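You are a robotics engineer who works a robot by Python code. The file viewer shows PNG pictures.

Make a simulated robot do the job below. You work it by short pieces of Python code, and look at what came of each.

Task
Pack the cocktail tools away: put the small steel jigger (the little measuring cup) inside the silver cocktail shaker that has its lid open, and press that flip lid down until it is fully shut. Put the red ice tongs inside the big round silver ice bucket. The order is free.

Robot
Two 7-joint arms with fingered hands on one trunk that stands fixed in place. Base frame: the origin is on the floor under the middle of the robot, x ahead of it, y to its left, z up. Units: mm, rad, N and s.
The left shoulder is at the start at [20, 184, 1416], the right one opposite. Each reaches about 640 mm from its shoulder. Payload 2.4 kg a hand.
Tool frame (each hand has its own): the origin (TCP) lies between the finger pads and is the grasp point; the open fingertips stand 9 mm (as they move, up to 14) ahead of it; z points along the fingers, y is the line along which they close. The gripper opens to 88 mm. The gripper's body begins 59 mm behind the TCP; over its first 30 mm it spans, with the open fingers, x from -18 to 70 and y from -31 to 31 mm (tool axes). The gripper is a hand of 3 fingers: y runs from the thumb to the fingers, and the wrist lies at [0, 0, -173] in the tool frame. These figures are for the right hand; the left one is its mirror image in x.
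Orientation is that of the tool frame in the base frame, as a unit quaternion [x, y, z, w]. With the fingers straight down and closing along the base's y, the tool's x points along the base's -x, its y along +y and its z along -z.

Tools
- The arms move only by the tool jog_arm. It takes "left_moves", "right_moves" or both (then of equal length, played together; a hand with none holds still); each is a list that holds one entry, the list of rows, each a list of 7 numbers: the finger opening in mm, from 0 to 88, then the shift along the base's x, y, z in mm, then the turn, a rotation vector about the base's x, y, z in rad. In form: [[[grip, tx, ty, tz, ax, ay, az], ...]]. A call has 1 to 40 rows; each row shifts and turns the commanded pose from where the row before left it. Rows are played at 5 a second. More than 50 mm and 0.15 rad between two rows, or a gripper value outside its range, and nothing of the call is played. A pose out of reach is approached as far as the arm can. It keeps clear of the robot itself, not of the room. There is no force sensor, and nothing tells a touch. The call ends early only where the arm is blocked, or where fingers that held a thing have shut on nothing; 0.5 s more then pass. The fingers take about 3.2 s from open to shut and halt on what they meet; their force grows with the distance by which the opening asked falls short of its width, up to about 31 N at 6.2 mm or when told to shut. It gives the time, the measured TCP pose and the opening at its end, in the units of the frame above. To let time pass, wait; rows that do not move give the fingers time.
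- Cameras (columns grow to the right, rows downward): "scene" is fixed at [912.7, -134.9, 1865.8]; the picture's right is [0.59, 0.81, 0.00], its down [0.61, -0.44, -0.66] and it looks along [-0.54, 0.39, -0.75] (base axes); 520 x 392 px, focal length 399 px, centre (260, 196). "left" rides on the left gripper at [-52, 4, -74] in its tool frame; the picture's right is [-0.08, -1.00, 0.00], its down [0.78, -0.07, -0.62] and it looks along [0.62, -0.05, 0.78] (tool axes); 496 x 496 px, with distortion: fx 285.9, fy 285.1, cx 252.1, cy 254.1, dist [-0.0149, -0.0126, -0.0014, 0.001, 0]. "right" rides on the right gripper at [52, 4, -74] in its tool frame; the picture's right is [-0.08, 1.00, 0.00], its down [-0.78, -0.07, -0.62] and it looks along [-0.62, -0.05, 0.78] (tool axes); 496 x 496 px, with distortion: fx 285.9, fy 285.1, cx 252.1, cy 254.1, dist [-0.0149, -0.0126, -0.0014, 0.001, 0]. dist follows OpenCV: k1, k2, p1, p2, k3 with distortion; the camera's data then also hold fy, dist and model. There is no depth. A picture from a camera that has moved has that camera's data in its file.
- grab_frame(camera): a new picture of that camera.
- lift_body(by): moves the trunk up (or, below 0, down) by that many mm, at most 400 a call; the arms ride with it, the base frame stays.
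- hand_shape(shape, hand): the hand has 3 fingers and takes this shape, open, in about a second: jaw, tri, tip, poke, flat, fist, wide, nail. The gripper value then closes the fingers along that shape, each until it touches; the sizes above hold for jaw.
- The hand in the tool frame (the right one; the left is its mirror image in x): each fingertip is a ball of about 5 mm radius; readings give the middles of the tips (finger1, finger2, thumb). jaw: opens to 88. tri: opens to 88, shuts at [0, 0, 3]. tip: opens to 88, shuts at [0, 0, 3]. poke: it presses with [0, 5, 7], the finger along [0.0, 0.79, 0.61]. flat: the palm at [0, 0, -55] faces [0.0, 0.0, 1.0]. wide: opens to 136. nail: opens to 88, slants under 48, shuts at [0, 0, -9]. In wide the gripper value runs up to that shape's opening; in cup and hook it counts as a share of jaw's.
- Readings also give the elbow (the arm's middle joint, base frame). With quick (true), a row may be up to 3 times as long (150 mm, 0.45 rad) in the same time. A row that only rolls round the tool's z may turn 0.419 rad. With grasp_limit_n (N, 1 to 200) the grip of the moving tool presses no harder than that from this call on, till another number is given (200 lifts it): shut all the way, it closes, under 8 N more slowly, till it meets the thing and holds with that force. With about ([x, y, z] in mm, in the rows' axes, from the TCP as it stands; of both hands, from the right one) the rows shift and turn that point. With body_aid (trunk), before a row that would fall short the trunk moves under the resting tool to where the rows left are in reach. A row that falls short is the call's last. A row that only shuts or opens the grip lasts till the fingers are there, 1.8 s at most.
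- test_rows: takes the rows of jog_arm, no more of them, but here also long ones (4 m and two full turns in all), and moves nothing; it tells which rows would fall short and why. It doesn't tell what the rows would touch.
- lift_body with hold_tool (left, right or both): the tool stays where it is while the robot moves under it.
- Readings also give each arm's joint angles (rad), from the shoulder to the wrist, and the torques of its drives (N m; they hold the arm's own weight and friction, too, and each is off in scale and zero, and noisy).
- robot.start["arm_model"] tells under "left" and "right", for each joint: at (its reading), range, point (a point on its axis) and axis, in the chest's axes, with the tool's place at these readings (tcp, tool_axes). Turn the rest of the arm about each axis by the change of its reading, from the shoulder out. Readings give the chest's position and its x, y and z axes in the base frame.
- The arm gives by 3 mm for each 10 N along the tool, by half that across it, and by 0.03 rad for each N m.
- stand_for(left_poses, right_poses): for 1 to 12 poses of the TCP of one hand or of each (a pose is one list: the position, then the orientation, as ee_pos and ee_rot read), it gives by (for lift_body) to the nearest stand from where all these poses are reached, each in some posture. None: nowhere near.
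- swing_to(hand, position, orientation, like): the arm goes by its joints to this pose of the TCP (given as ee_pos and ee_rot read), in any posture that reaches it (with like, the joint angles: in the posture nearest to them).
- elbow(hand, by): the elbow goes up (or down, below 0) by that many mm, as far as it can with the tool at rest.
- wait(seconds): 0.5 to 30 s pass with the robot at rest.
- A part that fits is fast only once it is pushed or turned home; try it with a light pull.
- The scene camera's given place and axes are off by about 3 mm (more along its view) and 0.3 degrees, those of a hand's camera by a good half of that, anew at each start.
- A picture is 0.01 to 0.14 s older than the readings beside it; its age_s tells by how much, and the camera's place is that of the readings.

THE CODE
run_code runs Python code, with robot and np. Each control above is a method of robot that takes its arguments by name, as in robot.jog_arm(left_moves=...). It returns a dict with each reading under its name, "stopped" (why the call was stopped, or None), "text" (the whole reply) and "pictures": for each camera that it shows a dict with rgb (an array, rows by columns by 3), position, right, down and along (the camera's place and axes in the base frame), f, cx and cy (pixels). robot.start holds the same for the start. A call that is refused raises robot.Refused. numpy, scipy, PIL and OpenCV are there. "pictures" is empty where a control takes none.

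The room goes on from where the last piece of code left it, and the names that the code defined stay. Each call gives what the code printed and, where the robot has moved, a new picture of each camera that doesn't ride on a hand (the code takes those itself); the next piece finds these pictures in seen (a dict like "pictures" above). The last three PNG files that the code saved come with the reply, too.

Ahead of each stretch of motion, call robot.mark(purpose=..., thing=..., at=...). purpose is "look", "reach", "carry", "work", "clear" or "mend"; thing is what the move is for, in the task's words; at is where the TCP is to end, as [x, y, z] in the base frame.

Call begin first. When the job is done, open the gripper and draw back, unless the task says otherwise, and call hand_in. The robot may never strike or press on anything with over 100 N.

Request:
begin()

```text
The code runs in /workdir/runs/start0.
t: 0.0
left_ee_pos: [226.2, 327.3, 1367.2]
left_ee_rot: [0.0, 1.0, 0.0, 0.0]
left_width: 88.2
left_shape: jaw
left_fingertips: [[-7.9, 49.2, 2.8], [9.0, 48.5, 3.4], [-0.2, -49.8, 2.2]]
left_joint angles: [2.779, -0.204, -0.876, 2.073, 0.476, -1.033, 0.492]
left_joint torques: [4.04, -1.03, -0.83, -1.68, -0.06, -0.04, -0.02]
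left_elbow: [120.6, 157.2, 1632.5]
right_ee_pos: [224.5, 25.3, 1309.6]
right_ee_rot: [-0.001, 1.0, 0.0, 0.001]
right_width: 88.3
right_shape: jaw
right_fingertips: [[8.0, 48.6, 3.5], [-7.6, 48.7, 3.5], [-0.5, -49.9, 3.3]]
right_joint angles: [2.55, -0.047, 0.993, 1.962, -0.609, -0.892, -0.243]
right_joint torques: [4.69, 2.13, 1.19, -1.67, 0.0, 0.01, -0.01]
right_elbow: [162.8, -150.1, 1607.1]
trunk travel left (down, up): [-630.0, 200.0]
chest position: [0.5, 0.1, 1415.7]
chest axes: [[1.0, -0.0002, -0.0002], [0.0002, 1.0, -0.0001], [0.0002, 0.0001, 1.0]]
at 0 s; pictures: scene
```

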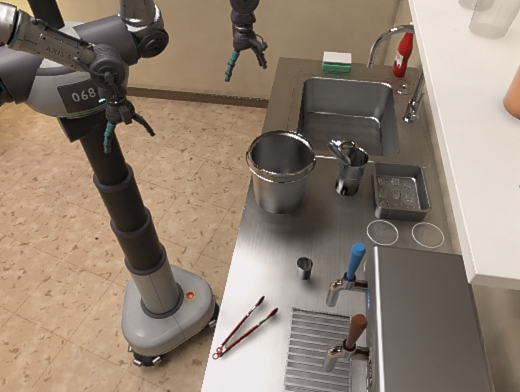

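```python
from PIL import Image
import cv2, json
print(robot.start.keys())
print(robot.start['arm_model'])
P={}
for c in ['scene','left','right']:
    r=robot.grab_frame(camera=c)
    p=r['pictures'][c]; P[c]=p
    print(c,{k:v for k,v in p.items() if k!='rgb'})
    im=Image.fromarray(p['rgb']); im.resize((im.width*(3 if c=='scene' else 2),im.height*(3 if c=='scene' else 2)),Image.LANCZOS).save(f'{c}0.png')
```

```text
dict_keys(['stopped', 'text', 't', 'left_ee_pos', 'left_ee_rot', 'left_width', 'left_shape', 'left_fingertips', 'left_joint angles', 'left_joint torques', 'left_elbow', 'right_ee_pos', 'right_ee_rot', 'right_width', 'right_shape', 'right_fingertips', 'right_joint angles', 'right_joint torques', 'right_elbow', 'trunk travel left (down, up)', 'chest position', 'chest axes', 'pictures', 'arm_model'])
{'left': {'at': [2.77926, -0.20403, -0.87633, 2.07363, 0.47613, -1.03271, 0.49148], 'range': [[-1.15192, 2.96706], [-0.40143, 2.56563], [-2.56563, 2.56563], [0.03491, 2.51327], [-2.86234, 2.86234], [-2.00713, 2.00713], [-3.00197, 3.00197]], 'point': [[19.7, 123.1, 0.2], [19.7, 184.2, 0.2], [44.6, 169.7, 66.0], [119.8, 155.5, 217.2], [164.7, 213.8, 201.0], [225.6, 327.4, 124.1], [225.6, 327.4, 69.1]], 'axis': [[0.0, -1.0, -0.0001], [-0.9352, 0.0, 0.3542], [-0.3469, 0.2026, -0.9158], [-0.6726, 0.6267, 0.3934], [-0.4056, -0.757, 0.5123], [0.8815, -0.4723, 0.0001], [-0.0002, -0.0001, 1.0]], 'slides': [False, False, False, False, False, False, False], 'tcp': [225.6, 327.5, -49.0], 'tool_axes': [[-1.0, 0.0003, -0.0002], [0.0003, 1.0, 0.0001], [0.0002, 0.0001, -1.0]]}, 'right': {'at': [2.55045, -0.04712, 0.99222, 1.96105, -0.60982, -0.89186, -0.24347], 'range': [[-1.15192, 2.96706], [-0.40143, 2.56563], [-2.56563, 2.56563], [0.03491, 2.51327], [-2.86234, 2.86234], [-2.00713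, 2.00713], [-3.00197, 3.00197]], 'point': [[19.7, -123.3, 0.2], [19.7, -184.4, 0.2], [59.7, -181.0, 59.7], [164.2, -151.2, 189.8], [195.2, -88.4, 162.2], [223.4, 25.1, 68.0], [223.5, 25.1, 13.0]], 'axis': [[0.0, -1.0, -0.0001], [0.8304, 0.0, -0.5571], [0.5565, 0.0471, 0.8295], [-0.7097, 0.5461, 0.4451], [0.1879, 0.7556, -0.6275], [0.9706, -0.2405, 0.001], [0.0011, 0.0003, -1.0]], 'slides': [False, False, False, False, False, False, False], 'tcp': [223.6, 25.1, -105.1], 'tool_axes': [[-1.0, -0.0005, -0.0011], [-0.0005, 1.0, 0.0003], [0.0011, 0.0003, -1.0]]}}
scene {'position': array([ 912.7, -134.9, 1865.8]), 'right': array([0.5858, 0.8104, 0.    ]), 'down': array([ 0.6082, -0.4397, -0.6609]), 'along': array([-0.5356,  0.3872, -0.7505]), 'f': 399.0, 'cx': 260.0, 'cy': 196.0, 'age_s': 0.088}
left {'position': array([ 279.5,  331.6, 1440.9]), 'right': array([ 8.480e-02, -9.964e-01, -3.000e-04]), 'down': array([-0.7813, -0.0667,  0.6206]), 'along': array([-0.6183, -0.0525, -0.7842]), 'f': 285.9, 'cx': 252.1, 'cy': 254.1, 'fy': 285.1, 'dist': array([-0.0149, -0.0126, -0.0014,  0.001 ,  0.    ]), 'model': 'radial', 'age_s': 0.104}
right {'position': array([ 173.5,   29.2, 1384.9]), 'right': array([ 8.430e-02,  9.964e-01, -2.000e-04]), 'down': array([ 0.7809, -0.0659,  0.6212]), 'along': array([ 0.619 , -0.0525, -0.7836]), 'f': 285.9, 'cx': 252.1, 'cy': 254.1, 'fy': 285.1, 'dist': array([-0.0149, -0.0126, -0.0014,  0.001 ,  0.    ]), 'model': 'radial', 'age_s': 0.082}
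at 0 s; pictures: scene0.png, left0.png, right0.png
```

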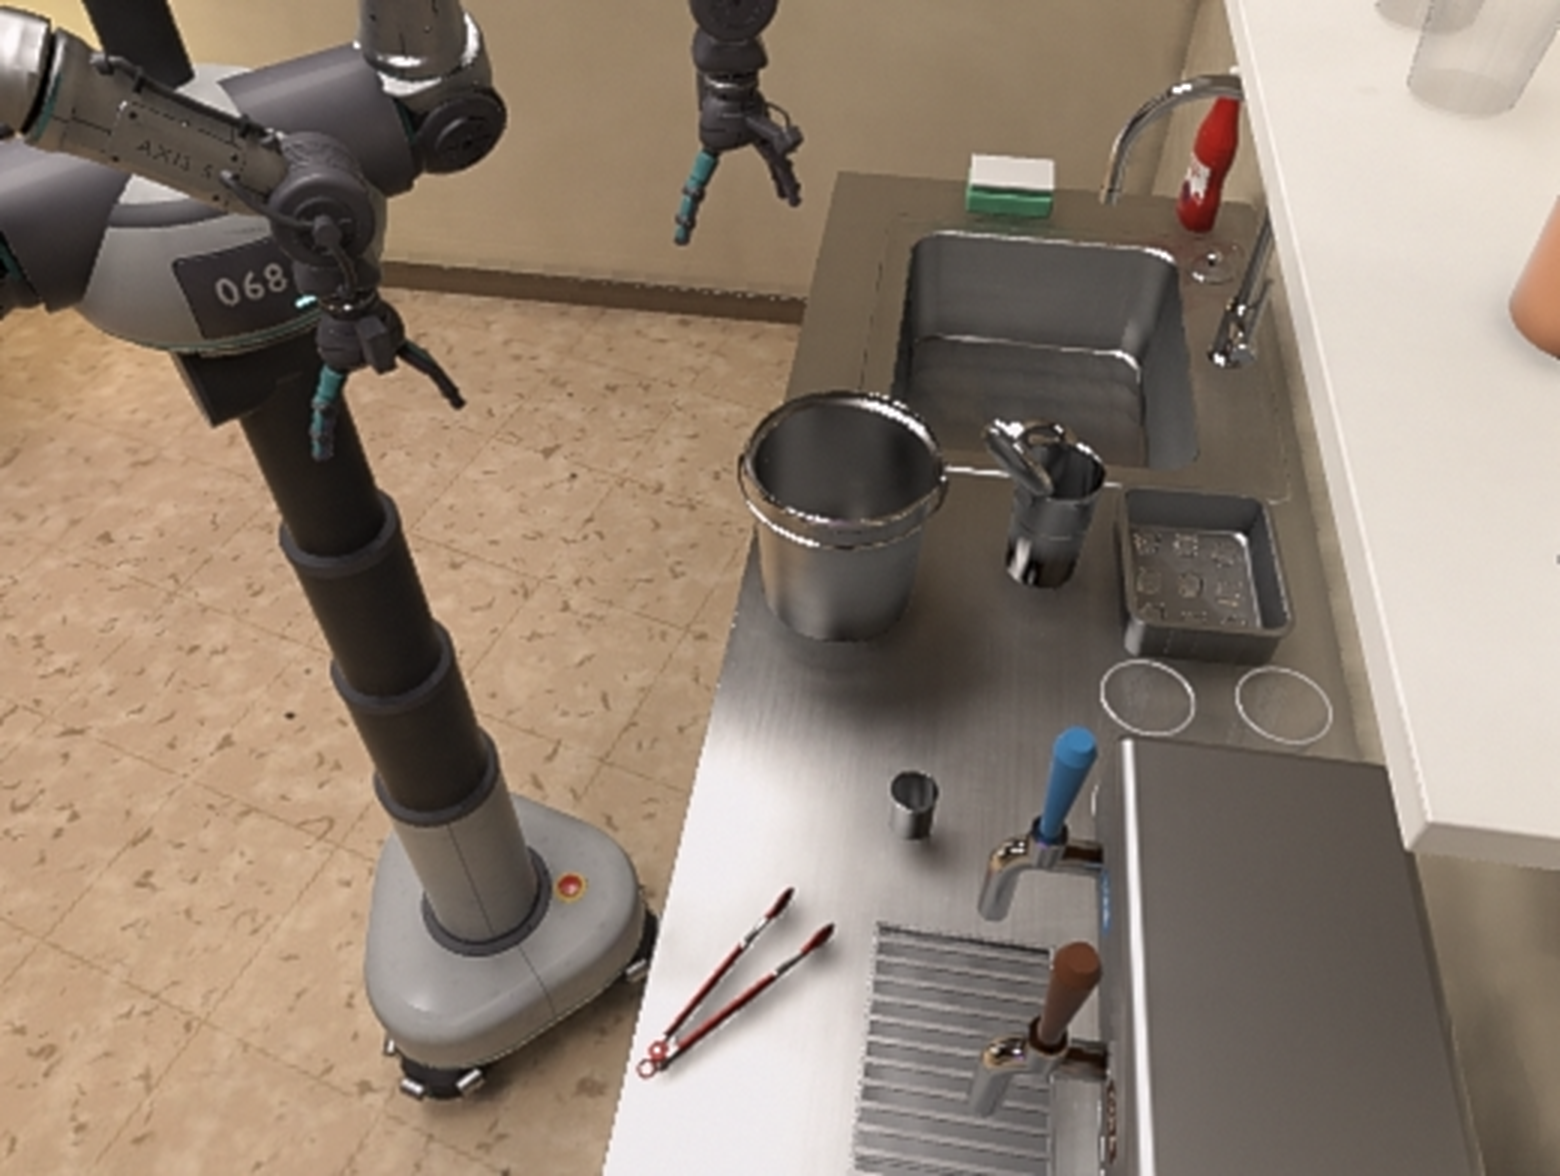

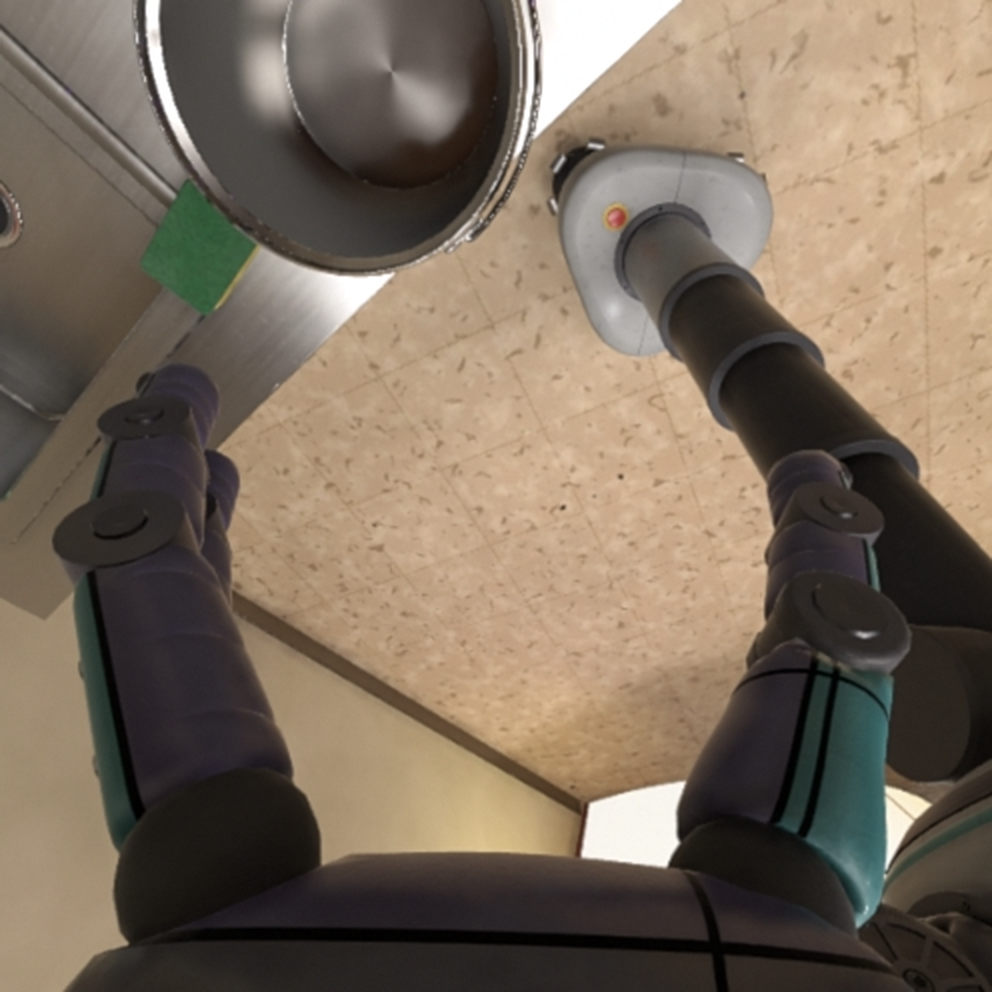

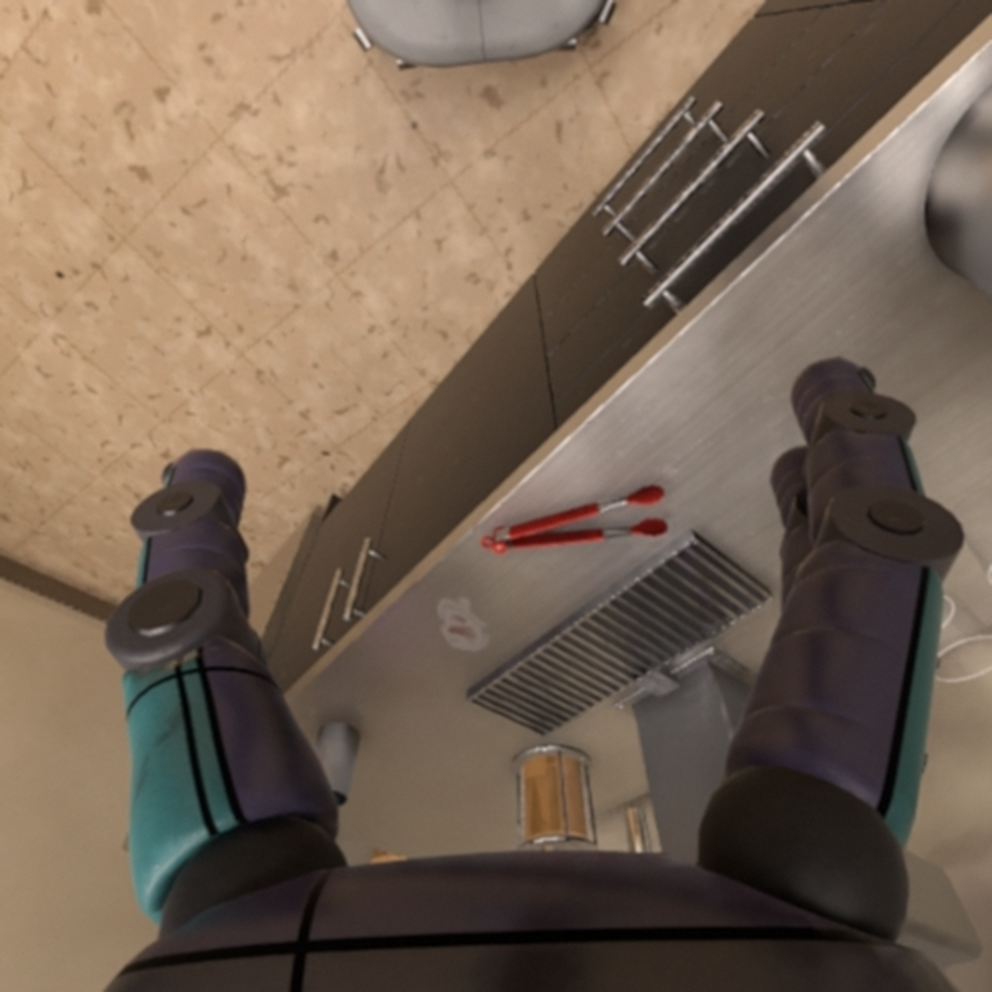

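```python
from scipy.spatial.transform import Rotation as Rot
def ray(p,u,v):
    if 'dist' in p:
        K=np.array([[p['f'],0,p['cx']],[0,p['fy'],p['cy']],[0,0,1]])
        x,y=cv2.undistortPoints(np.array([[[u,v]]],float),K,np.array(p['dist']))[0,0]
    else:
        x=(u-p['cx'])/p['f']; y=(v-p['cy'])/p['f']
    d=np.array(p['along'])+x*np.array(p['right'])+y*np.array(p['down'])
    return np.array(p['position'],float),d/np.linalg.norm(d)
def proj(p,X):
    X=np.atleast_2d(np.array(X,float))-np.array(p['position'])
    c=np.stack([X@p['right'],X@p['down'],X@p['along']],1)
    if 'dist' in p:
        K=np.array([[p['f'],0,p['cx']],[0,p['fy'],p['cy']],[0,0,1]])
        uv=cv2.projectPoints(c,np.zeros(3),np.zeros(3),K,np.array(p['dist']))[0][:,0]
    else:
        uv=np.stack([p['cx']+p['f']*c[:,0]/c[:,2],p['cy']+p['f']*c[:,1]/c[:,2]],1)
    return uv
def onz(p,u,v,z):
    o,d=ray(p,u,v); return o+d*(z-o[2])/d[2]
def tri(obs):
    A=np.zeros((3,3));b=np.zeros(3);R=[]
    for p,u,v in obs:
        o,d=ray(p,u,v);M=np.eye(3)-np.outer(d,d);A+=M;b+=M@o;R.append((o,M))
    X=np.linalg.solve(A,b)
    return X,[round(float(np.linalg.norm(M@(X-o))),1) for o,M in R]
from PIL import ImageDraw
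def crop(p,box,name,s=8,grid=10,pts=None,gamma=1.0,lines=None):
    x0,y0,x1,y1=box
    a=p['rgb']
    if gamma!=1: a=(255*(a/255.)**gamma).astype(np.uint8)
    im=Image.fromarray(a).crop(box).resize(((x1-x0)*s,(y1-y0)*s),Image.BICUBIC)
    d=ImageDraw.Draw(im)
    f=lambda u,v:((u-x0+.5)*s,(v-y0+.5)*s)
    if grid:
        for u in range((x0//grid+1)*grid,x1,grid):
            X=f(u,0)[0]; d.line([X,0,X,8],fill=(0,255,0)); d.text((X+2,8),str(u),fill=(0,255,0))
            for v in range((y0//grid+1)*grid,y1,grid):
                X,Y=f(u,v); d.ellipse([X-1,Y-1,X+1,Y+1],fill=(0,255,0))
        for v in range((y0//grid+1)*grid,y1,grid):
            Y=f(0,v)[1]; d.line([0,Y,8,Y],fill=(0,255,0)); d.text((10,Y-4),str(v),fill=(0,255,0))
    if pts is not None:
        for u,v in pts:
            X,Y=f(u,v); d.ellipse([X-2,Y-2,X+2,Y+2],fill=(255,0,255))
    if lines is not None:
        for L in lines:
            d.line([f(u,v) for u,v in L],fill=(0,255,255),width=1)
    im.save(name)
np.set_printoptions(precision=2,suppress=True)
crop(P['scene'],(200,245,330,370),'a.png')
crop(P['right'],(225,225,350,295),'b.png')
crop(P['scene'],(235,115,385,225),'c.png')
```

```text
at 0 s; pictures: a.png, b.png, c.png
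```

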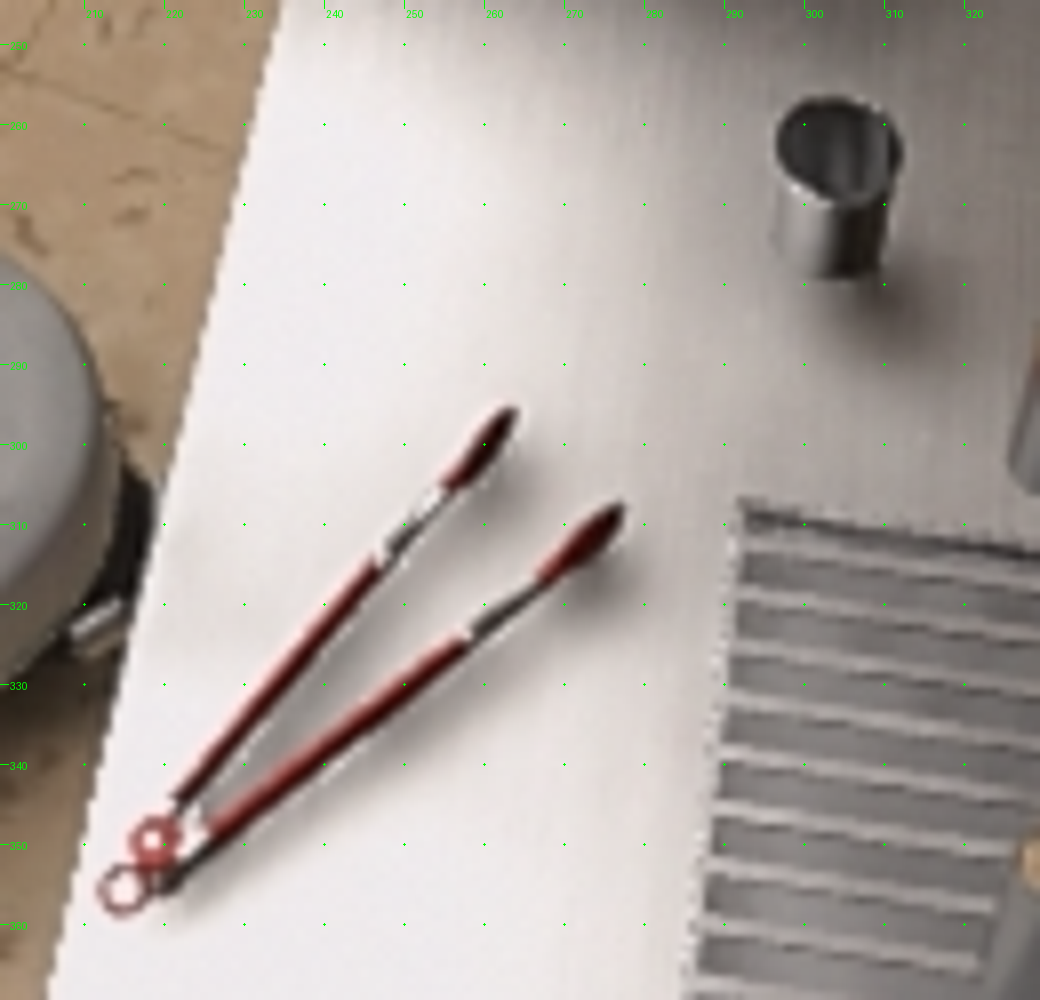

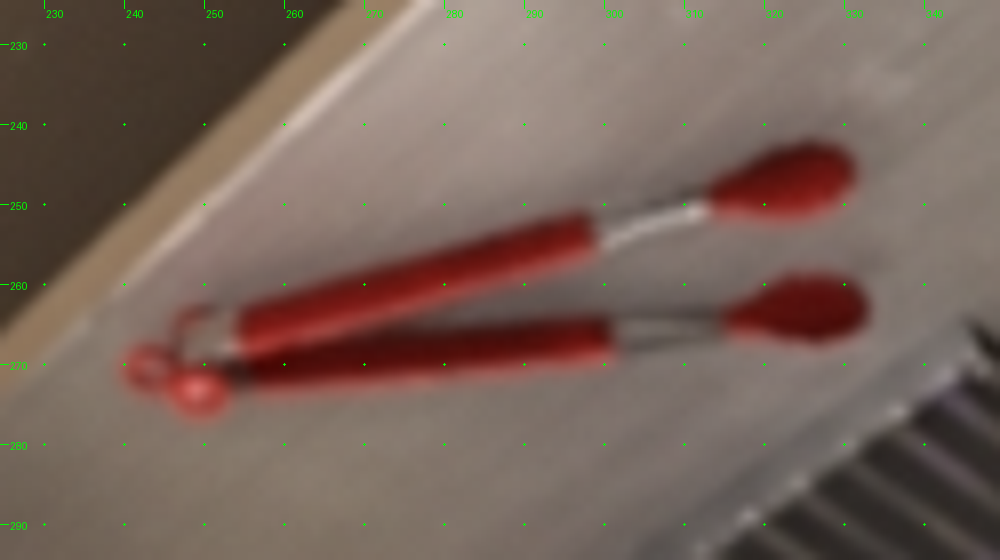

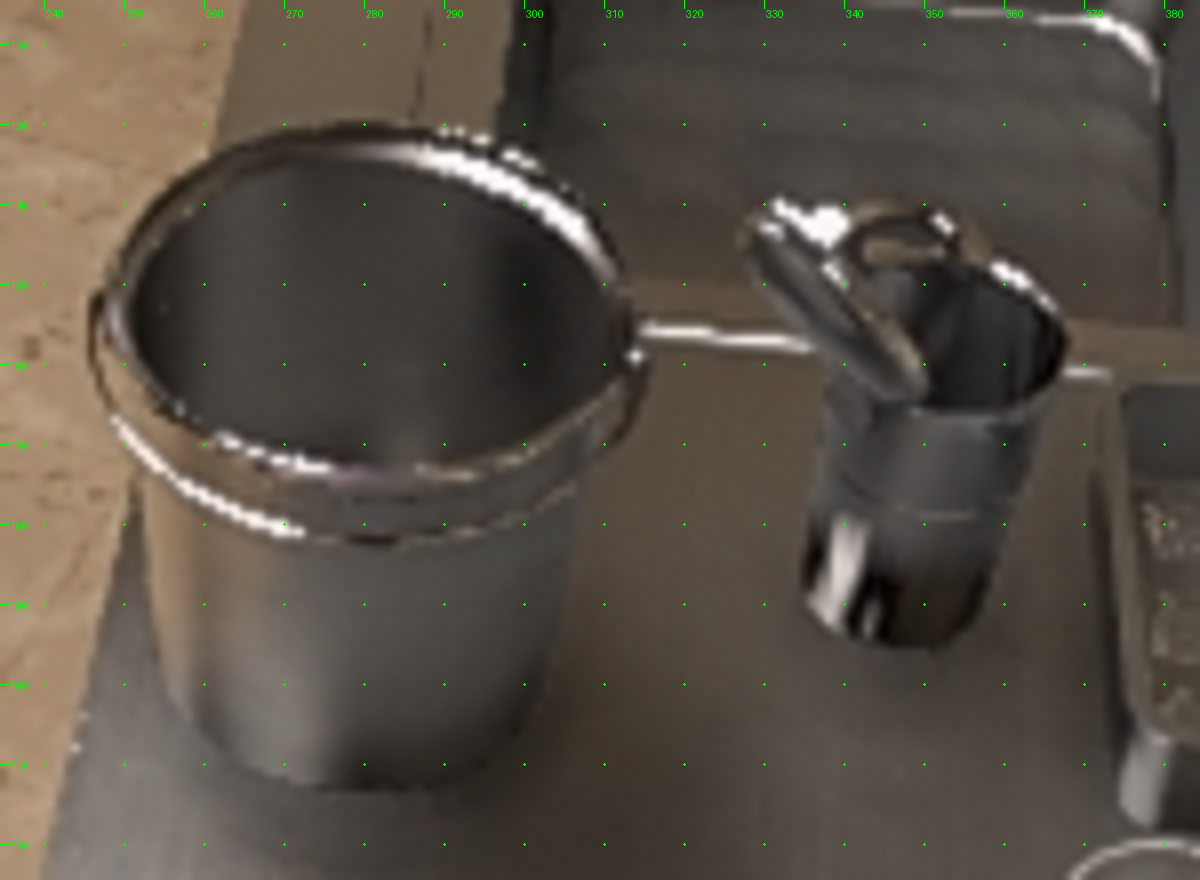

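```python
S=P['scene'];R0=P['right'];L0=P['left']
for n,a,b in [('ring',(215,355.5),(243,270.3)),('knob',(218.6,349.3),(249.3,273.5)),('tip1',(263.8,295.5),(331.5,245.8)),('tip2',(277.2,307.7),(333,263)),('red1',(246.5,314.7),(299,253.6)),('red2',(257.7,324.7),(301,266.6)),('tray',(291.5,306.5),(346.5,266))]:
    print(n,tri([(S,*a),(R0,*b)]))
for z in [880,900,920]:
    print(z,'edge',onz(S,234.3,245,z),onz(S,205.5,369,z),onz(R0,277,225,z),onz(R0,233,266,z),onz(L0,300,37,z),onz(L0,150,181,z))
crop(L0,(50,0,290,170),'a.png',s=5)
```

```text
ring (array([580.03, -24.24, 924.66]), [0.7, 0.7])
knob (array([577.82, -11.01, 938.43]), [0.0, 0.0])
tip1 (array([525.58, 157.35, 929.35]), [0.4, 0.4])
tip2 (array([571.97, 164.88, 928.55]), [0.2, 0.2])
red1 (array([541.59,  93.  , 927.21]), [1.0, 1.0])
red2 (array([578.49,  99.36, 926.26]), [0.4, 0.4])
tray (array([588.51, 197.21, 922.5 ]), [0.7, 0.7])
880 edge [321.64 198.18 880.  ] [578.18 -53.28 880.  ] [499.37  53.62 880.  ] [603.99 -52.   880.  ] [278.29 256.28 880.  ] [ 13.25 522.93 880.  ]
900 edge [333.63 191.43 900.  ] [584.97 -54.94 900.  ] [486.46  52.65 900.  ] [586.93 -48.78 900.  ] [278.33 258.97 900.  ] [ 22.74 516.11 900.  ]
920 edge [345.63 184.67 920.  ] [591.76 -56.6  920.  ] [473.56  51.69 920.  ] [569.88 -45.57 920.  ] [278.37 261.65 920.  ] [ 32.23 509.29 920.  ]
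at 0 s; pictures: a.png
```

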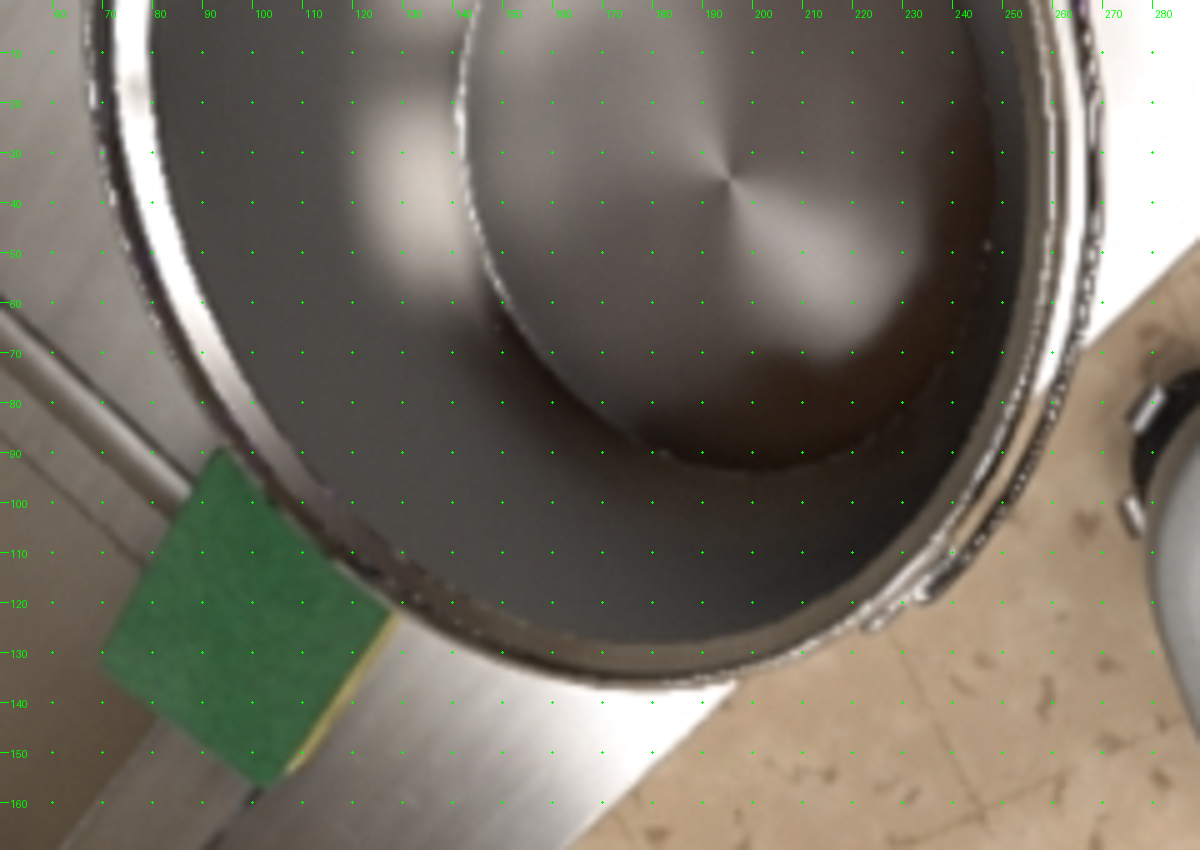

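```python
from scipy.optimize import least_squares
def circ(c,r,n=120,ax=None):
    t=np.linspace(0,2*np.pi,n)
    if ax is None: a,b=np.array([1,0,0.]),np.array([0,1,0.])
    else:
        ax=np.array(ax,float);ax/=np.linalg.norm(ax);a=np.cross(ax,[0.3,0.1,1]);a/=np.linalg.norm(a);b=np.cross(ax,a)
    return np.array(c)+r*(np.outer(np.cos(t),a)+np.outer(np.sin(t),b))
def fitc(obs,x0,z=None):
    def res(x):
        zz=x[3] if z is None else z
        return [np.linalg.norm(onz(p,u,v,zz)[:2]-x[:2])-x[2] for p,u,v in obs]
    s=least_squares(res,x0); return s.x,np.round(s.fun,1)
obs=[(L0,u,v) for u,v in [(79.5,10),(82,40),(92,70),(113,101),(140,120),(176,128),(210,122),(235,103),(249,75),(255,35),(252,5)]]+[(S,u,v) for u,v in [(250.8,154),(258,142),(270,135.5),(282,134.5),(296,138.5),(307,147),(311.5,157),(305,167),(283,172.3),(265,169),(255,163)]]
print('bucket inner',fitc(obs,[280,350,90,1100]))
print('bottom centre',onz(L0,195.5,35.5,919))
print('bottom',fitc([(L0,u,v) for u,v in [(141.5,25),(150,60),(176,87),(200,93.5),(225,86),(242,65),(248.5,35)]],[280,350,70],919))
print('bottom',fitc([(S,u,v) for u,v in [(255.5,201),(263,208.5),(280,213.2),(295,210),(302,203)]],[280,350,70],915))
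print('shaker bottom',fitc([(S,u,v) for u,v in [(334.6,187),(337,191.5),(342,194.5),(348,195.5),(354,194),(358,190)]],[400,500,35],915))
for z in [1030,1050,1070,1090]:
    print(z,'shaker top',fitc([(S,u,v) for u,v in [(349,166),(356,166.7),(363,165),(368.3,158),(365,151),(358,146.5),(350,145)]],[400,500,35],z))
print('jig bottom',fitc([(S,u,v) for u,v in [(296.3,274),(298.5,278),(303,279.6),(307.5,278.5),(310,275)]],[500,200,20],915))
for z in [950,960,970,980]:
    print(z,'jig top',fitc([(S,u,v) for u,v in [(296.3,263),(298.5,258.5),(303.5,256.4),(309.5,258.5),(312.4,263.5),(310,268.5),(304.5,270.3),(299,268)]],[500,200,20],z))
```

```text
bucket inner (array([ 261.92,  413.04,   84.03, 1088.9 ]), array([ 3.9,  4.2,  4.5,  4.2,  0.8, -3.9, -3. , -0.9, -0.4,  1.5,  3.7,
        5.2, -0.4, -0.2, -2.2, -6.7, -5.8,  1. ,  0.3, -6.2, -2.6,  3.1]))
bottom centre [267.49 413.97 919.  ]
bottom (array([268.51, 414.6 ,  77.86]), array([-0.7,  1. ,  0. , -0.6,  0.1,  0. ,  0.2]))
bottom (array([261.33, 411.5 ,  81.35]), array([ 0.3, -0.3, -0.5,  1.2, -0.7]))
shaker bottom (array([ 429798.41, -432492.72,  609883.43]), array([ 16.5,  -2. , -12.4, -13.6,  -4. ,  15.5]))
1030 shaker top (array([347.95, 621.68,  48.55]), array([-0.3,  0. ,  0.3,  0.3, -0.6,  0. ,  0.3]))
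1050 shaker top (array([361.46, 603.58,  47.38]), array([-0.3,  0. ,  0.3,  0.3, -0.6,  0. ,  0.3]))
1070 shaker top (array([374.98, 585.47,  46.22]), array([-0.3,  0. ,  0.3,  0.3, -0.6,  0. ,  0.3]))
1090 shaker top (array([388.49, 567.37,  45.06]), array([-0.3,  0. ,  0.3,  0.3, -0.6,  0. ,  0.3]))
jig bottom (array([ 290756.57, -242579.04,  378427.19]), array([ 7.9, -3.9, -7.9, -3.7,  7.5]))
950 jig top (array([521.79, 293.48,  21.22]), array([ 0.2, -0.3,  0.3, -0.2,  0.1, -0.2,  0.2, -0.2]))
960 jig top (array([526.06, 288.8 ,  20.99]), array([ 0.2, -0.3,  0.3, -0.2,  0.1, -0.2,  0.2, -0.2]))
970 jig top (array([530.32, 284.13,  20.76]), array([ 0.2, -0.3,  0.3, -0.2,  0.1, -0.2,  0.2, -0.2]))
980 jig top (array([534.59, 279.45,  20.53]), array([ 0.2, -0.3,  0.3, -0.2,  0.1, -0.2,  0.2, -0.2]))
at 0 s; pictures: none, as the robot has not moved
```

```python
print('shaker bottom',fitc([(S,u,v) for u,v in [(334.6,187),(337,191.5),(342,194.5),(348,195.5),(354,194),(358,190)]],[370,590,35],915))
print('jig bottom',fitc([(S,u,v) for u,v in [(296.3,274),(298.5,278),(303,279.6),(307.5,278.5),(310,275)]],[528,287,18],915))
oL=[(L0,u,v) for u,v in [(67,10),(72,45),(85,78),(130,123.5),(155,134.5),(180,137.2),(205,133),(222,123),(247,97),(260,70),(265,35)]]
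oS=[(S,u,v) for u,v in [(247.7,154),(251,145),(260,135.5),(270,131.2),(282,129.8),(296,132.5),(307,140),(312,149),(313.6,157),(283,174.8)]]
for z in [1080,1100,1120,1140]:
    print(z,fitc(oL,[265,413,100],z),fitc(oS,[265,413,100],z))
x,r=fitc(oL+oS,[265,413,100,1100]);print(x,r)
crop(S,(315,125,385,205),'c.png',s=14,gamma=0.7)
```

```text
shaker bottom (array([365.24, 605.73,  38.27]), array([-0.4,  0.5,  0.2, -0.1, -0.6,  0.4]))
jig bottom (array([529.57, 286.25,  18.76]), array([-0.2,  0.4, -0.2, -0.1,  0.1]))
1080 (array([267.4 , 418.81,  99.52]), array([-2. , -0.3,  2. ,  1.1,  0.6, -0.7, -0.5, -1.7, -0.7,  1. ,  1.2])) (array([246.79, 421.84,  95.04]), array([ 2.3, -3.3, -1.9,  0.5,  2.4,  2.5, -1.2, -3.4,  1. ,  1.1]))
1100 (array([268.07, 413.98,  94.01]), array([-1.9, -0.3,  1.9,  1.1,  0.6, -0.6, -0.5, -1.6, -0.6,  0.9,  1.1])) (array([263.74, 407.67,  92.62]), array([ 2.3, -3.2, -1.9,  0.5,  2.4,  2.4, -1.2, -3.3,  1. ,  1. ]))
1120 (array([268.74, 409.15,  88.49]), array([-1.8, -0.3,  1.8,  1. ,  0.6, -0.6, -0.5, -1.5, -0.6,  0.9,  1. ])) (array([280.69, 393.5 ,  90.2 ]), array([ 2.2, -3.1, -1.8,  0.5,  2.3,  2.3, -1.1, -3.2,  1. ,  1. ]))
1140 (array([269.41, 404.31,  82.98]), array([-1.7, -0.3,  1.7,  1. ,  0.5, -0.6, -0.4, -1.4, -0.6,  0.8,  1. ])) (array([297.64, 379.33,  87.78]), array([ 2.1, -3. , -1.8,  0.5,  2.2,  2.3, -1.1, -3.1,  0.9,  1. ]))
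[ 263.96  411.96   92.35 1098.67] [ 3.2  3.6  4.4  0.8 -0.8 -2.8 -3.1 -4.3 -2.6 -0.1  1.3  6.3  0.3  0.2
  1.3  1.8  0.3 -4.2 -6.4 -1.7  2.3]
at 0 s; pictures: c.png
```

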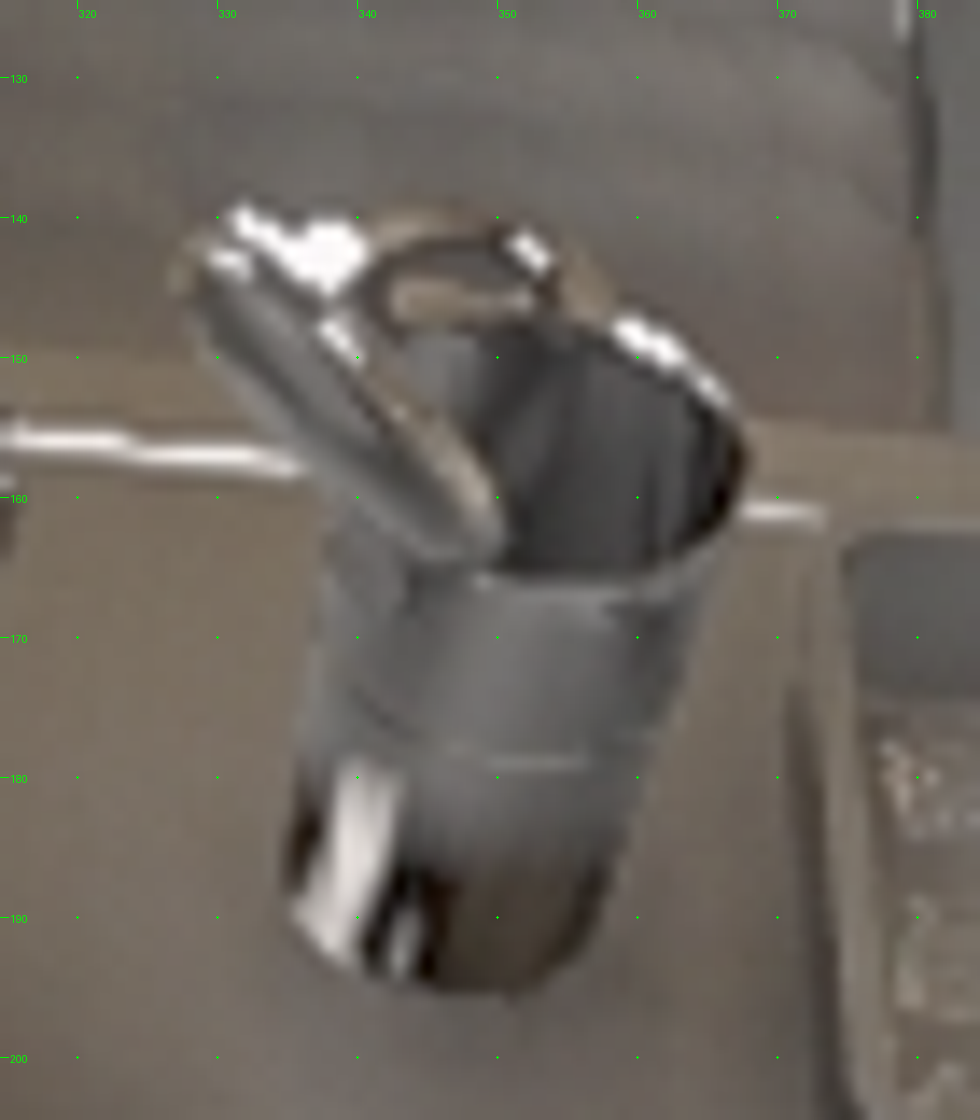

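```python
AM=robot.start['arm_model']['left']
def fk(q,chest=(0,0,0)):
    T=np.eye(4);pts=[]
    for i in range(7):
        a=np.array(AM['axis'][i]);a=a/np.linalg.norm(a);p=np.array(AM['point'][i])
        pts.append((T@np.r_[p,1])[:3]+chest)
        Rm=Rot.from_rotvec(a*(q[i]-AM['at'][i])).as_matrix();M=np.eye(4);M[:3,:3]=Rm;M[:3,3]=p-Rm@p;T=T@M
    return (T@np.r_[AM['tcp'],1])[:3]+chest,T[:3,:3]@np.array(AM['tool_axes']).T,np.array(pts)
def ori(psi,th,roll=0,spin=0):
    # tool z leans th from straight down toward azimuth psi; camera (-x) on top; roll leans z toward +y tool (about horizontal lean direction)
    psi,th,roll,spin=np.radians([psi,th,roll,spin])
    h=np.array([np.cos(psi),np.sin(psi),0]);dn=np.array([0,0,-1.])
    z=np.sin(th)*h+np.cos(th)*dn; x=-np.cos(th)*h+np.sin(th)*dn; y=np.cross(z,x)
    Rm=Rot.from_matrix(np.stack([x,y,z],1))
    return Rot.from_rotvec(h*roll)*Rm*Rot.from_rotvec([0,0,spin])
def pose(p,R): return [float(v) for v in p]+[float(v) for v in R.as_quat()]
print(ori(0,0).as_quat())
for psi,th,ro in [(-70,40,10),(-70,40,15),(-70,40,20),(-65,40,10),(-62,40,10),(-60,40,10),(-58,40,10),(-55,40,10),(-50,40,0),(-45,40,0)]:
    R=ori(psi,th,ro);p=np.array([546,78,927]);w=p-173*R.apply([0,0,1])
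    r=robot.stand_for(left_poses=[pose(p,R)])
    print(psi,th,ro,w,np.hypot(w[0]-20,w[1]-184).round(),r['text'][:200])
nrm=np.array([.70,.714,0]);ed=np.array([-.714,.70,0])
for z in [1050,1100,1150,1200,1300]:
    for n,uv in [('spout',(331,305)),('handle',(358,248))]:
        X=onz(S,*uv,z);print(n,X,X@nrm,X@ed)
for z in [1350,1450,1550]:
    for uv in [(408,0),(474,275)]:
        X=onz(S,*uv,z);print('shelf',X,X@nrm,X@ed)
```

```text
[0. 1. 0. 0.]
-70 40 10 [ 486.34  174.63 1057.51] 466.0 by: None
-70 40 15 [ 475.73  170.76 1055.01] 456.0 by: None
-70 40 20 [ 465.37  166.99 1051.53] 446.0 by: None
-65 40 10 [ 478.15  169.06 1057.51] 458.0 by: None
-62 40 10 [ 473.47  165.38 1057.51] 454.0 by: None
-60 40 10 [ 470.47  162.8  1057.51] 451.0 by: None
-58 40 10 [ 467.56  160.11 1057.51] 448.0 by: None
-55 40 10 [ 463.37  155.89 1057.51] 444.0 by: None
-50 40 0 [ 474.52  163.19 1059.53] 455.0 by: None
-45 40 0 [ 467.37  156.63 1059.53] 448.0 by: None
spout [ 680.32  225.48 1050.  ] 637.2140009069482 -327.9125503697028
handle [ 608.03  380.87 1050.  ] 697.5591508351749 -167.52047867830308
spout [ 694.56  203.39 1100.  ] 631.4134002139506 -353.54292850345485
handle [ 626.7   349.26 1100.  ] 688.0600241598148 -202.981211782109
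spout [ 708.8  181.3 1150. ] 625.612799520953 -379.17330663720674
handle [ 645.37  317.65 1150.  ] 678.5608974844547 -238.4419448859149
spout [ 723.05  159.22 1200.  ] 619.8121988279555 -404.80368477095885
handle [ 664.05  286.04 1200.  ] 669.0617708090947 -273.9026779897207
spout [ 751.53  115.04 1300.  ] 608.2109974419603 -456.0644410384627
handle [ 701.39  222.81 1300.  ] 650.0635174583746 -344.82414419733254
shelf [ 165.28  959.8  1350.  ] 800.9936407797868 553.8531440051413
shelf [ 853.6   295.13 1350.  ] 808.2377796925786 -402.8794602358069
shelf [ 310.18  747.57 1450.  ] 750.8923920826587 301.8269819258196
shelf [ 865.06  211.76 1450.  ] 756.7320837459755 -469.42043343553416
shelf [ 455.09  535.33 1550.  ] 700.7911433855306 49.800819846497895
shelf [ 876.51  128.38 1550.  ] 705.2263877993724 -535.9614066352614
at 0 s; pictures: scene
```

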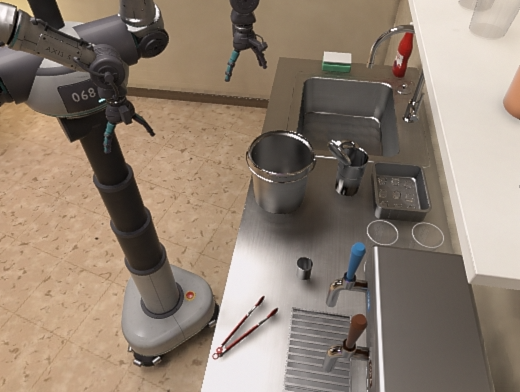

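```python
print(r)
for psi,th,ro in [(-40,40,0),(-30,40,0),(-20,40,0),(-11,40,0),(-11,50,0),(-11,60,0),(-11,75,0),(-30,50,0),(-30,60,0),(-40,60,0),(-50,60,0)]:
    R=ori(psi,th,ro);p=np.array([546,78,927]);w=p-173*R.apply([0,0,1])
    r=robot.stand_for(left_poses=[pose(p,R)])
    print(psi,th,ro,w,np.hypot(w[0]-20,w[1]-184).round(),r['text'][:200])
p0=np.array(robot.start['left_ee_pos']);Q0=Rot.from_quat(robot.start['left_ee_rot'])
R=ori(-60,40,10);p=np.array([546,78,927])
t=robot.test_rows(left_moves=[[[30,*(p-p0),*(R*Q0.inv()).as_rotvec()]]]);print(t['text'])
```

```text
{'stopped': None, 'text': 'by: None', 'by': None, 'pictures': {}}
-40 40 0 [ 460.81  149.48 1059.53] 442.0 by: None
-30 40 0 [ 449.7   133.6  1059.53] 433.0 by: -300.0
-20 40 0 [ 441.5   116.03 1059.53] 427.0 by: -300.0
-11 40 0 [ 436.84   99.22 1059.53] 425.0 by: -300.0
-11 50 0 [ 415.91  103.29 1038.2 ] 404.0 by: -400.0
-11 60 0 [ 398.93  106.59 1013.5 ] 387.0 by: -400.0
-11 75 0 [381.97 109.89 971.78] 369.0 by: -400.0
-30 50 0 [ 431.23  144.26 1038.2 ] 413.0 by: -400.0
-30 60 0 [ 416.25  152.91 1013.5 ] 397.0 by: -400.0
-40 60 0 [ 431.23  174.3  1013.5 ] 411.0 by: -400.0
-50 60 0 [ 449.7   192.77 1013.5 ] 430.0 by: -400.0
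left hand would fall short: row 1 (row 1: the arm is stretched; short by 125.0 mm and 0.262 rad; the last pose is in reach with the trunk moved by -250.0 mm; with body_aid the robot looks for a place from which the rows are in reach)
left fingertips at the last pose, as now bent (base frame): [[591.0, 95.0, 938.0], [587.0, 107.0, 928.0], [504.0, 52.0, 916.0]]
at 0 s; pictures: scene
```

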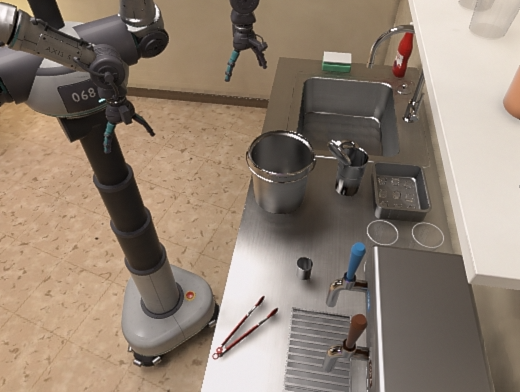

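```python
def testpose(p,R,dz):
    p=np.array(p,float)+[0,0,dz]
    w=p-173*R.apply([0,0,1])
    t=robot.test_rows(left_moves=[[[30,*(p-p0),*(R*Q0.inv()).as_rotvec()]]])
    return round(np.linalg.norm(w-[20,184,1416])),t['text'].split('\n')[0][:260]
for dz in [300,360]:
  for psi,th,ro in [(-70,40,10),(-70,40,15),(-70,40,20),(-60,40,10),(-55,40,10),(-50,40,10),(-45,40,10),(-30,40,0)]:
    print(dz,psi,th,ro,testpose([546,78,927],ori(psi,th,ro),dz))
print(t)
```

```text
300 -70 40 10 (470, 'left hand would fall short: row 1 (row 1: the arm is stretched; short by 8.0 mm and 0.035 rad; no clear posture reaches the last pose from here; it does with the tool turned by [0.087, -0.401, 0.332] rad about the base axes; with body_aid the robot looks for a')
300 -70 40 15 (460, 'every row is in reach')
300 -70 40 20 (450, 'every row is in reach')
300 -60 40 10 (455, 'every row is in reach')
300 -55 40 10 (448, 'every row is in reach')
300 -50 40 10 (442, 'every row is in reach')
300 -45 40 10 (437, 'every row is in reach')
300 -30 40 0 (436, 'every row is in reach')
360 -70 40 10 (466, 'left hand would fall short: row 1 (row 1: the arm is stretched; short by 4.0 mm and 0.017 rad; no clear posture reaches the last pose from here; it does with the tool turned by [0.035, -0.192, 0.157] rad about the base axes; with body_aid the robot looks for a')
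360 -70 40 15 (456, 'every row is in reach')
360 -70 40 20 (446, 'every row is in reach')
360 -60 40 10 (451, 'every row is in reach')
360 -55 40 10 (444, 'every row is in reach')
360 -50 40 10 (438, 'every row is in reach')
360 -45 40 10 (433, 'every row is in reach')
360 -30 40 0 (433, 'every row is in reach')
{'stopped': None, 'text': 'left hand would fall short: row 1 (row 1: the arm is stretched; short by 125.0 mm and 0.262 rad; the last pose is in reach with the trunk moved by -250.0 mm; with body_aid the robot looks for a place from which the rows are in reach)\nleft fingertips at the last pose, as now bent (base frame): [[591.0, 95.0, 938.0], [587.0, 107.0, 928.0], [504.0, 52.0, 916.0]]', 'left hand would fall short': 'row 1 (row 1: the arm is stretched; short by 125.0 mm and 0.262 rad; the last pose is in reach with the trunk moved by -250.0 mm; with body_aid the robot looks for a place from which the rows are in reach)', 'left fingertips at the last pose, as now bent (base frame)': [[591.0, 95.0, 938.0], [587.0, 107.0, 928.0], [504.0, 52.0, 916.0]], 'pictures': {}}
at 0 s; pictures: scene
```

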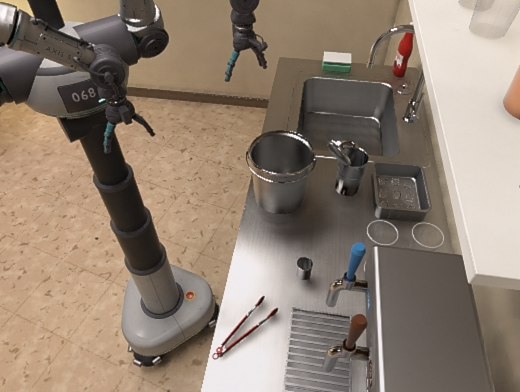

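```python
from scipy.spatial.transform import Slerp, RotationSpline
from scipy.interpolate import PchipInterpolator
last=robot.start
def cur():
    return np.array(last['left_ee_pos'],float),Rot.from_quat(last['left_ee_rot'])
CMD={'p':p0.copy(),'R':Q0,'g':88.}
def plan(wps,step=35,astep=0.11,ease=True,start=None,nmin=2):
    # wps: list of (pos,R,grip)
    s=start or (CMD['p'],CMD['R'],CMD['g'])
    ps=[np.array(s[0],float)]+[np.array(w[0],float) for w in wps];Rs=[s[1]]+[w[1] for w in wps];gs=[s[2]]+[w[2] for w in wps]
    d=[max(np.linalg.norm(ps[i+1]-ps[i])/step,(Rs[i+1]*Rs[i].inv()).magnitude()/astep,0.3) for i in range(len(wps))]
    T=np.r_[0,np.cumsum(d)]
    n=max(nmin,int(np.ceil(T[-1]+(2 if ease else 0))))
    w=np.ones(n)
    if ease and n>=5: w[0]=w[-1]=.35;w[1]=w[-2]=.75
    elif ease and n>=3: w[0]=w[-1]=.6
    t=np.r_[0,np.cumsum(w)]/w.sum()*T[-1];t[-1]=T[-1]
    pp=PchipInterpolator(T,np.array(ps))(t)
    rv=np.array([(R*Rs[0].inv()).as_rotvec() for R in Rs])
    RR=Rot.from_rotvec(PchipInterpolator(T,rv)(t))*Rs[0]
    gg=np.interp(t,T,gs)
    rows=[[float(gg[i+1])]+[float(v) for v in pp[i+1]-pp[i]]+[float(v) for v in (RR[i+1]*RR[i].inv()).as_rotvec()] for i in range(n)]
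    return rows,pp,RR
def show(r):
    print('stopped',r['stopped'],'t',r['t'],'pos',r['left_ee_pos'],'w',r['left_width'],'elbow',r['left_elbow'],'chest',r['chest position'])
    print(' q',r['left_joint angles'],'\n tq',r['left_joint torques'],'\n tips',r['left_fingertips'])
    p,R=cur();print(' err vs cmd',p-CMD['p'],np.degrees((R*CMD['R'].inv()).as_rotvec()))
def go(wps,step=35,astep=0.11,ease=True,nmin=2,**kw):
    global last
    rows,pp,RR=plan(wps,step,astep,ease,nmin=nmin)
    t=robot.test_rows(left_moves=[rows])
    if 'every row is in reach' not in t['text']:
        print('NOT MOVED',t['text']);return False
    last=robot.jog_arm(left_moves=[rows],**kw)
    CMD.update(p=pp[-1].copy(),R=RR[-1],g=rows[-1][0]);print(len(rows),'rows');show(last)
    return last['stopped'] is None
def lift(by):
    global last
    last=robot.lift_body(by=by);CMD['p']=CMD['p']+[0,0,by];show(last)
def snap(name,cam='left',s=2,gamma=1):
    p=robot.grab_frame(camera=cam)['pictures'][cam];P[name]=p
    a=p['rgb'] if gamma==1 else (255*(p['rgb']/255.)**gamma).astype(np.uint8)
    im=Image.fromarray(a);im.resize((im.width*s,im.height*s),Image.LANCZOS).save(name+'.png');return p
Rt=ori(-63,40,12)
robot.mark(purpose='reach',thing='red ice tongs',at=[546,78,927])
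if go([([541,80,1287],Rt,45)],step=42):
    snap('l1')
```

```text
15 rows
stopped None t 3.6 pos [539.4, 80.4, 1286.6] w 45.3 elbow [250.8, 173.2, 1477.0] chest [0.6, 0.1, 1415.2]
 q [1.944, -0.047, -0.003, 0.771, 0.77, -0.791, -0.012] 
 tq [8.76, 0.56, 0.56, -1.83, 0.09, 0.09, -0.05] 
 tips [[-7.3, 27.8, 4.3], [8.1, 26.2, 3.9], [-0.5, -28.5, 3.2]]
 err vs cmd [-1.6  0.4 -0.4] [ 0.34  0.26 -0.06]
at 4 s; pictures: scene, l1.png
```

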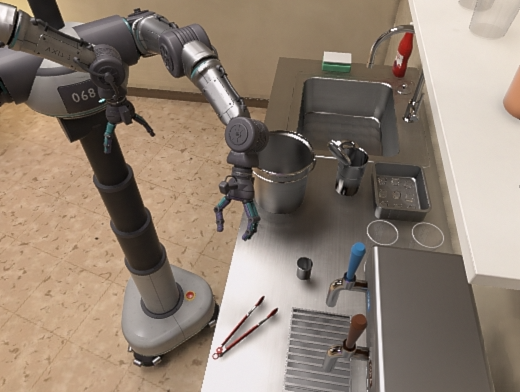

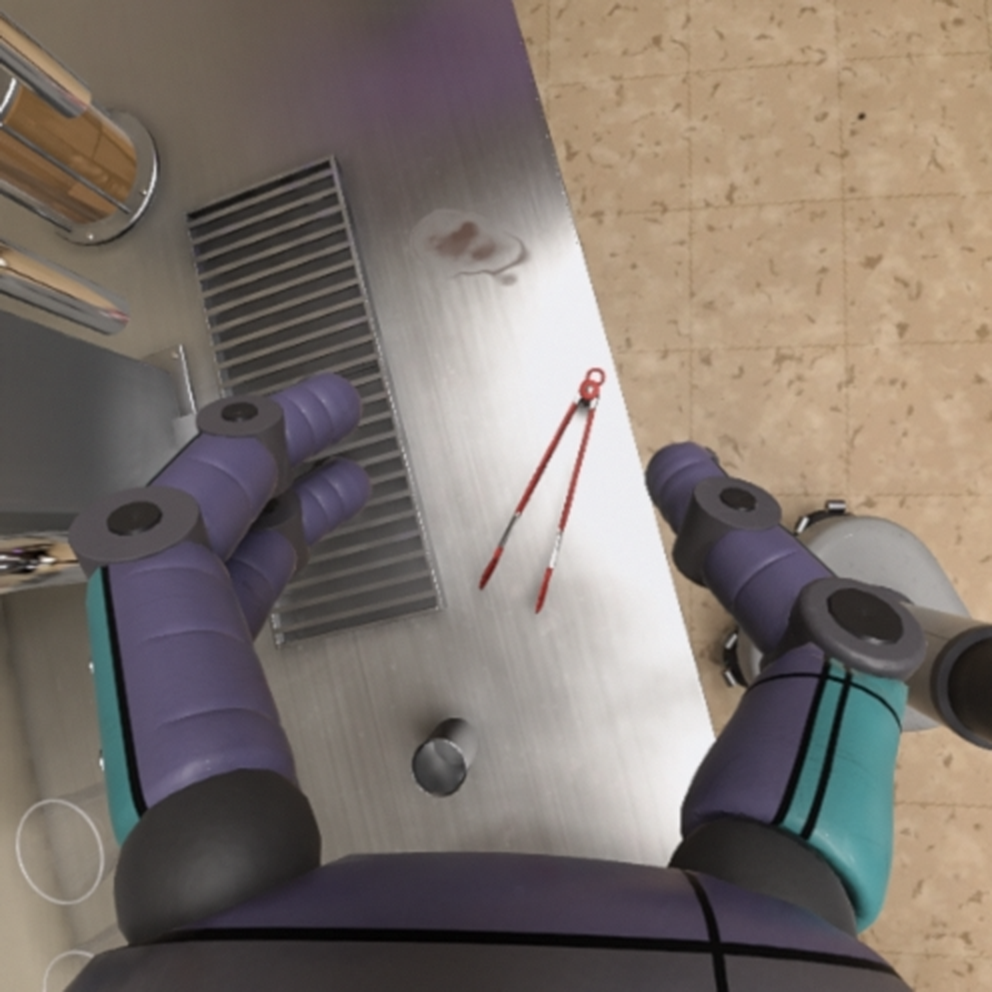

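```python
lift(-285)
p=snap('l2')
crop(P['l1'],(195,175,315,410),'a.png',s=5)
```

```text
stopped None t 7.7 pos [540.6, 79.6, 1002.5] w 45.3 elbow [252.0, 175.3, 1196.2] chest [0.4, 0.2, 1131.4]
 q [1.943, -0.051, -0.014, 0.773, 0.784, -0.789, -0.017] 
 tq [7.98, -0.32, 0.62, -2.32, 0.07, 0.08, -0.03] 
 tips [[-7.3, 27.8, 4.3], [8.1, 26.2, 3.9], [-0.5, -28.5, 3.2]]
 err vs cmd [-0.4 -0.4  0.5] [ 0.34  0.26 -0.06]
at 8 s; pictures: scene, l2.png, a.png
```

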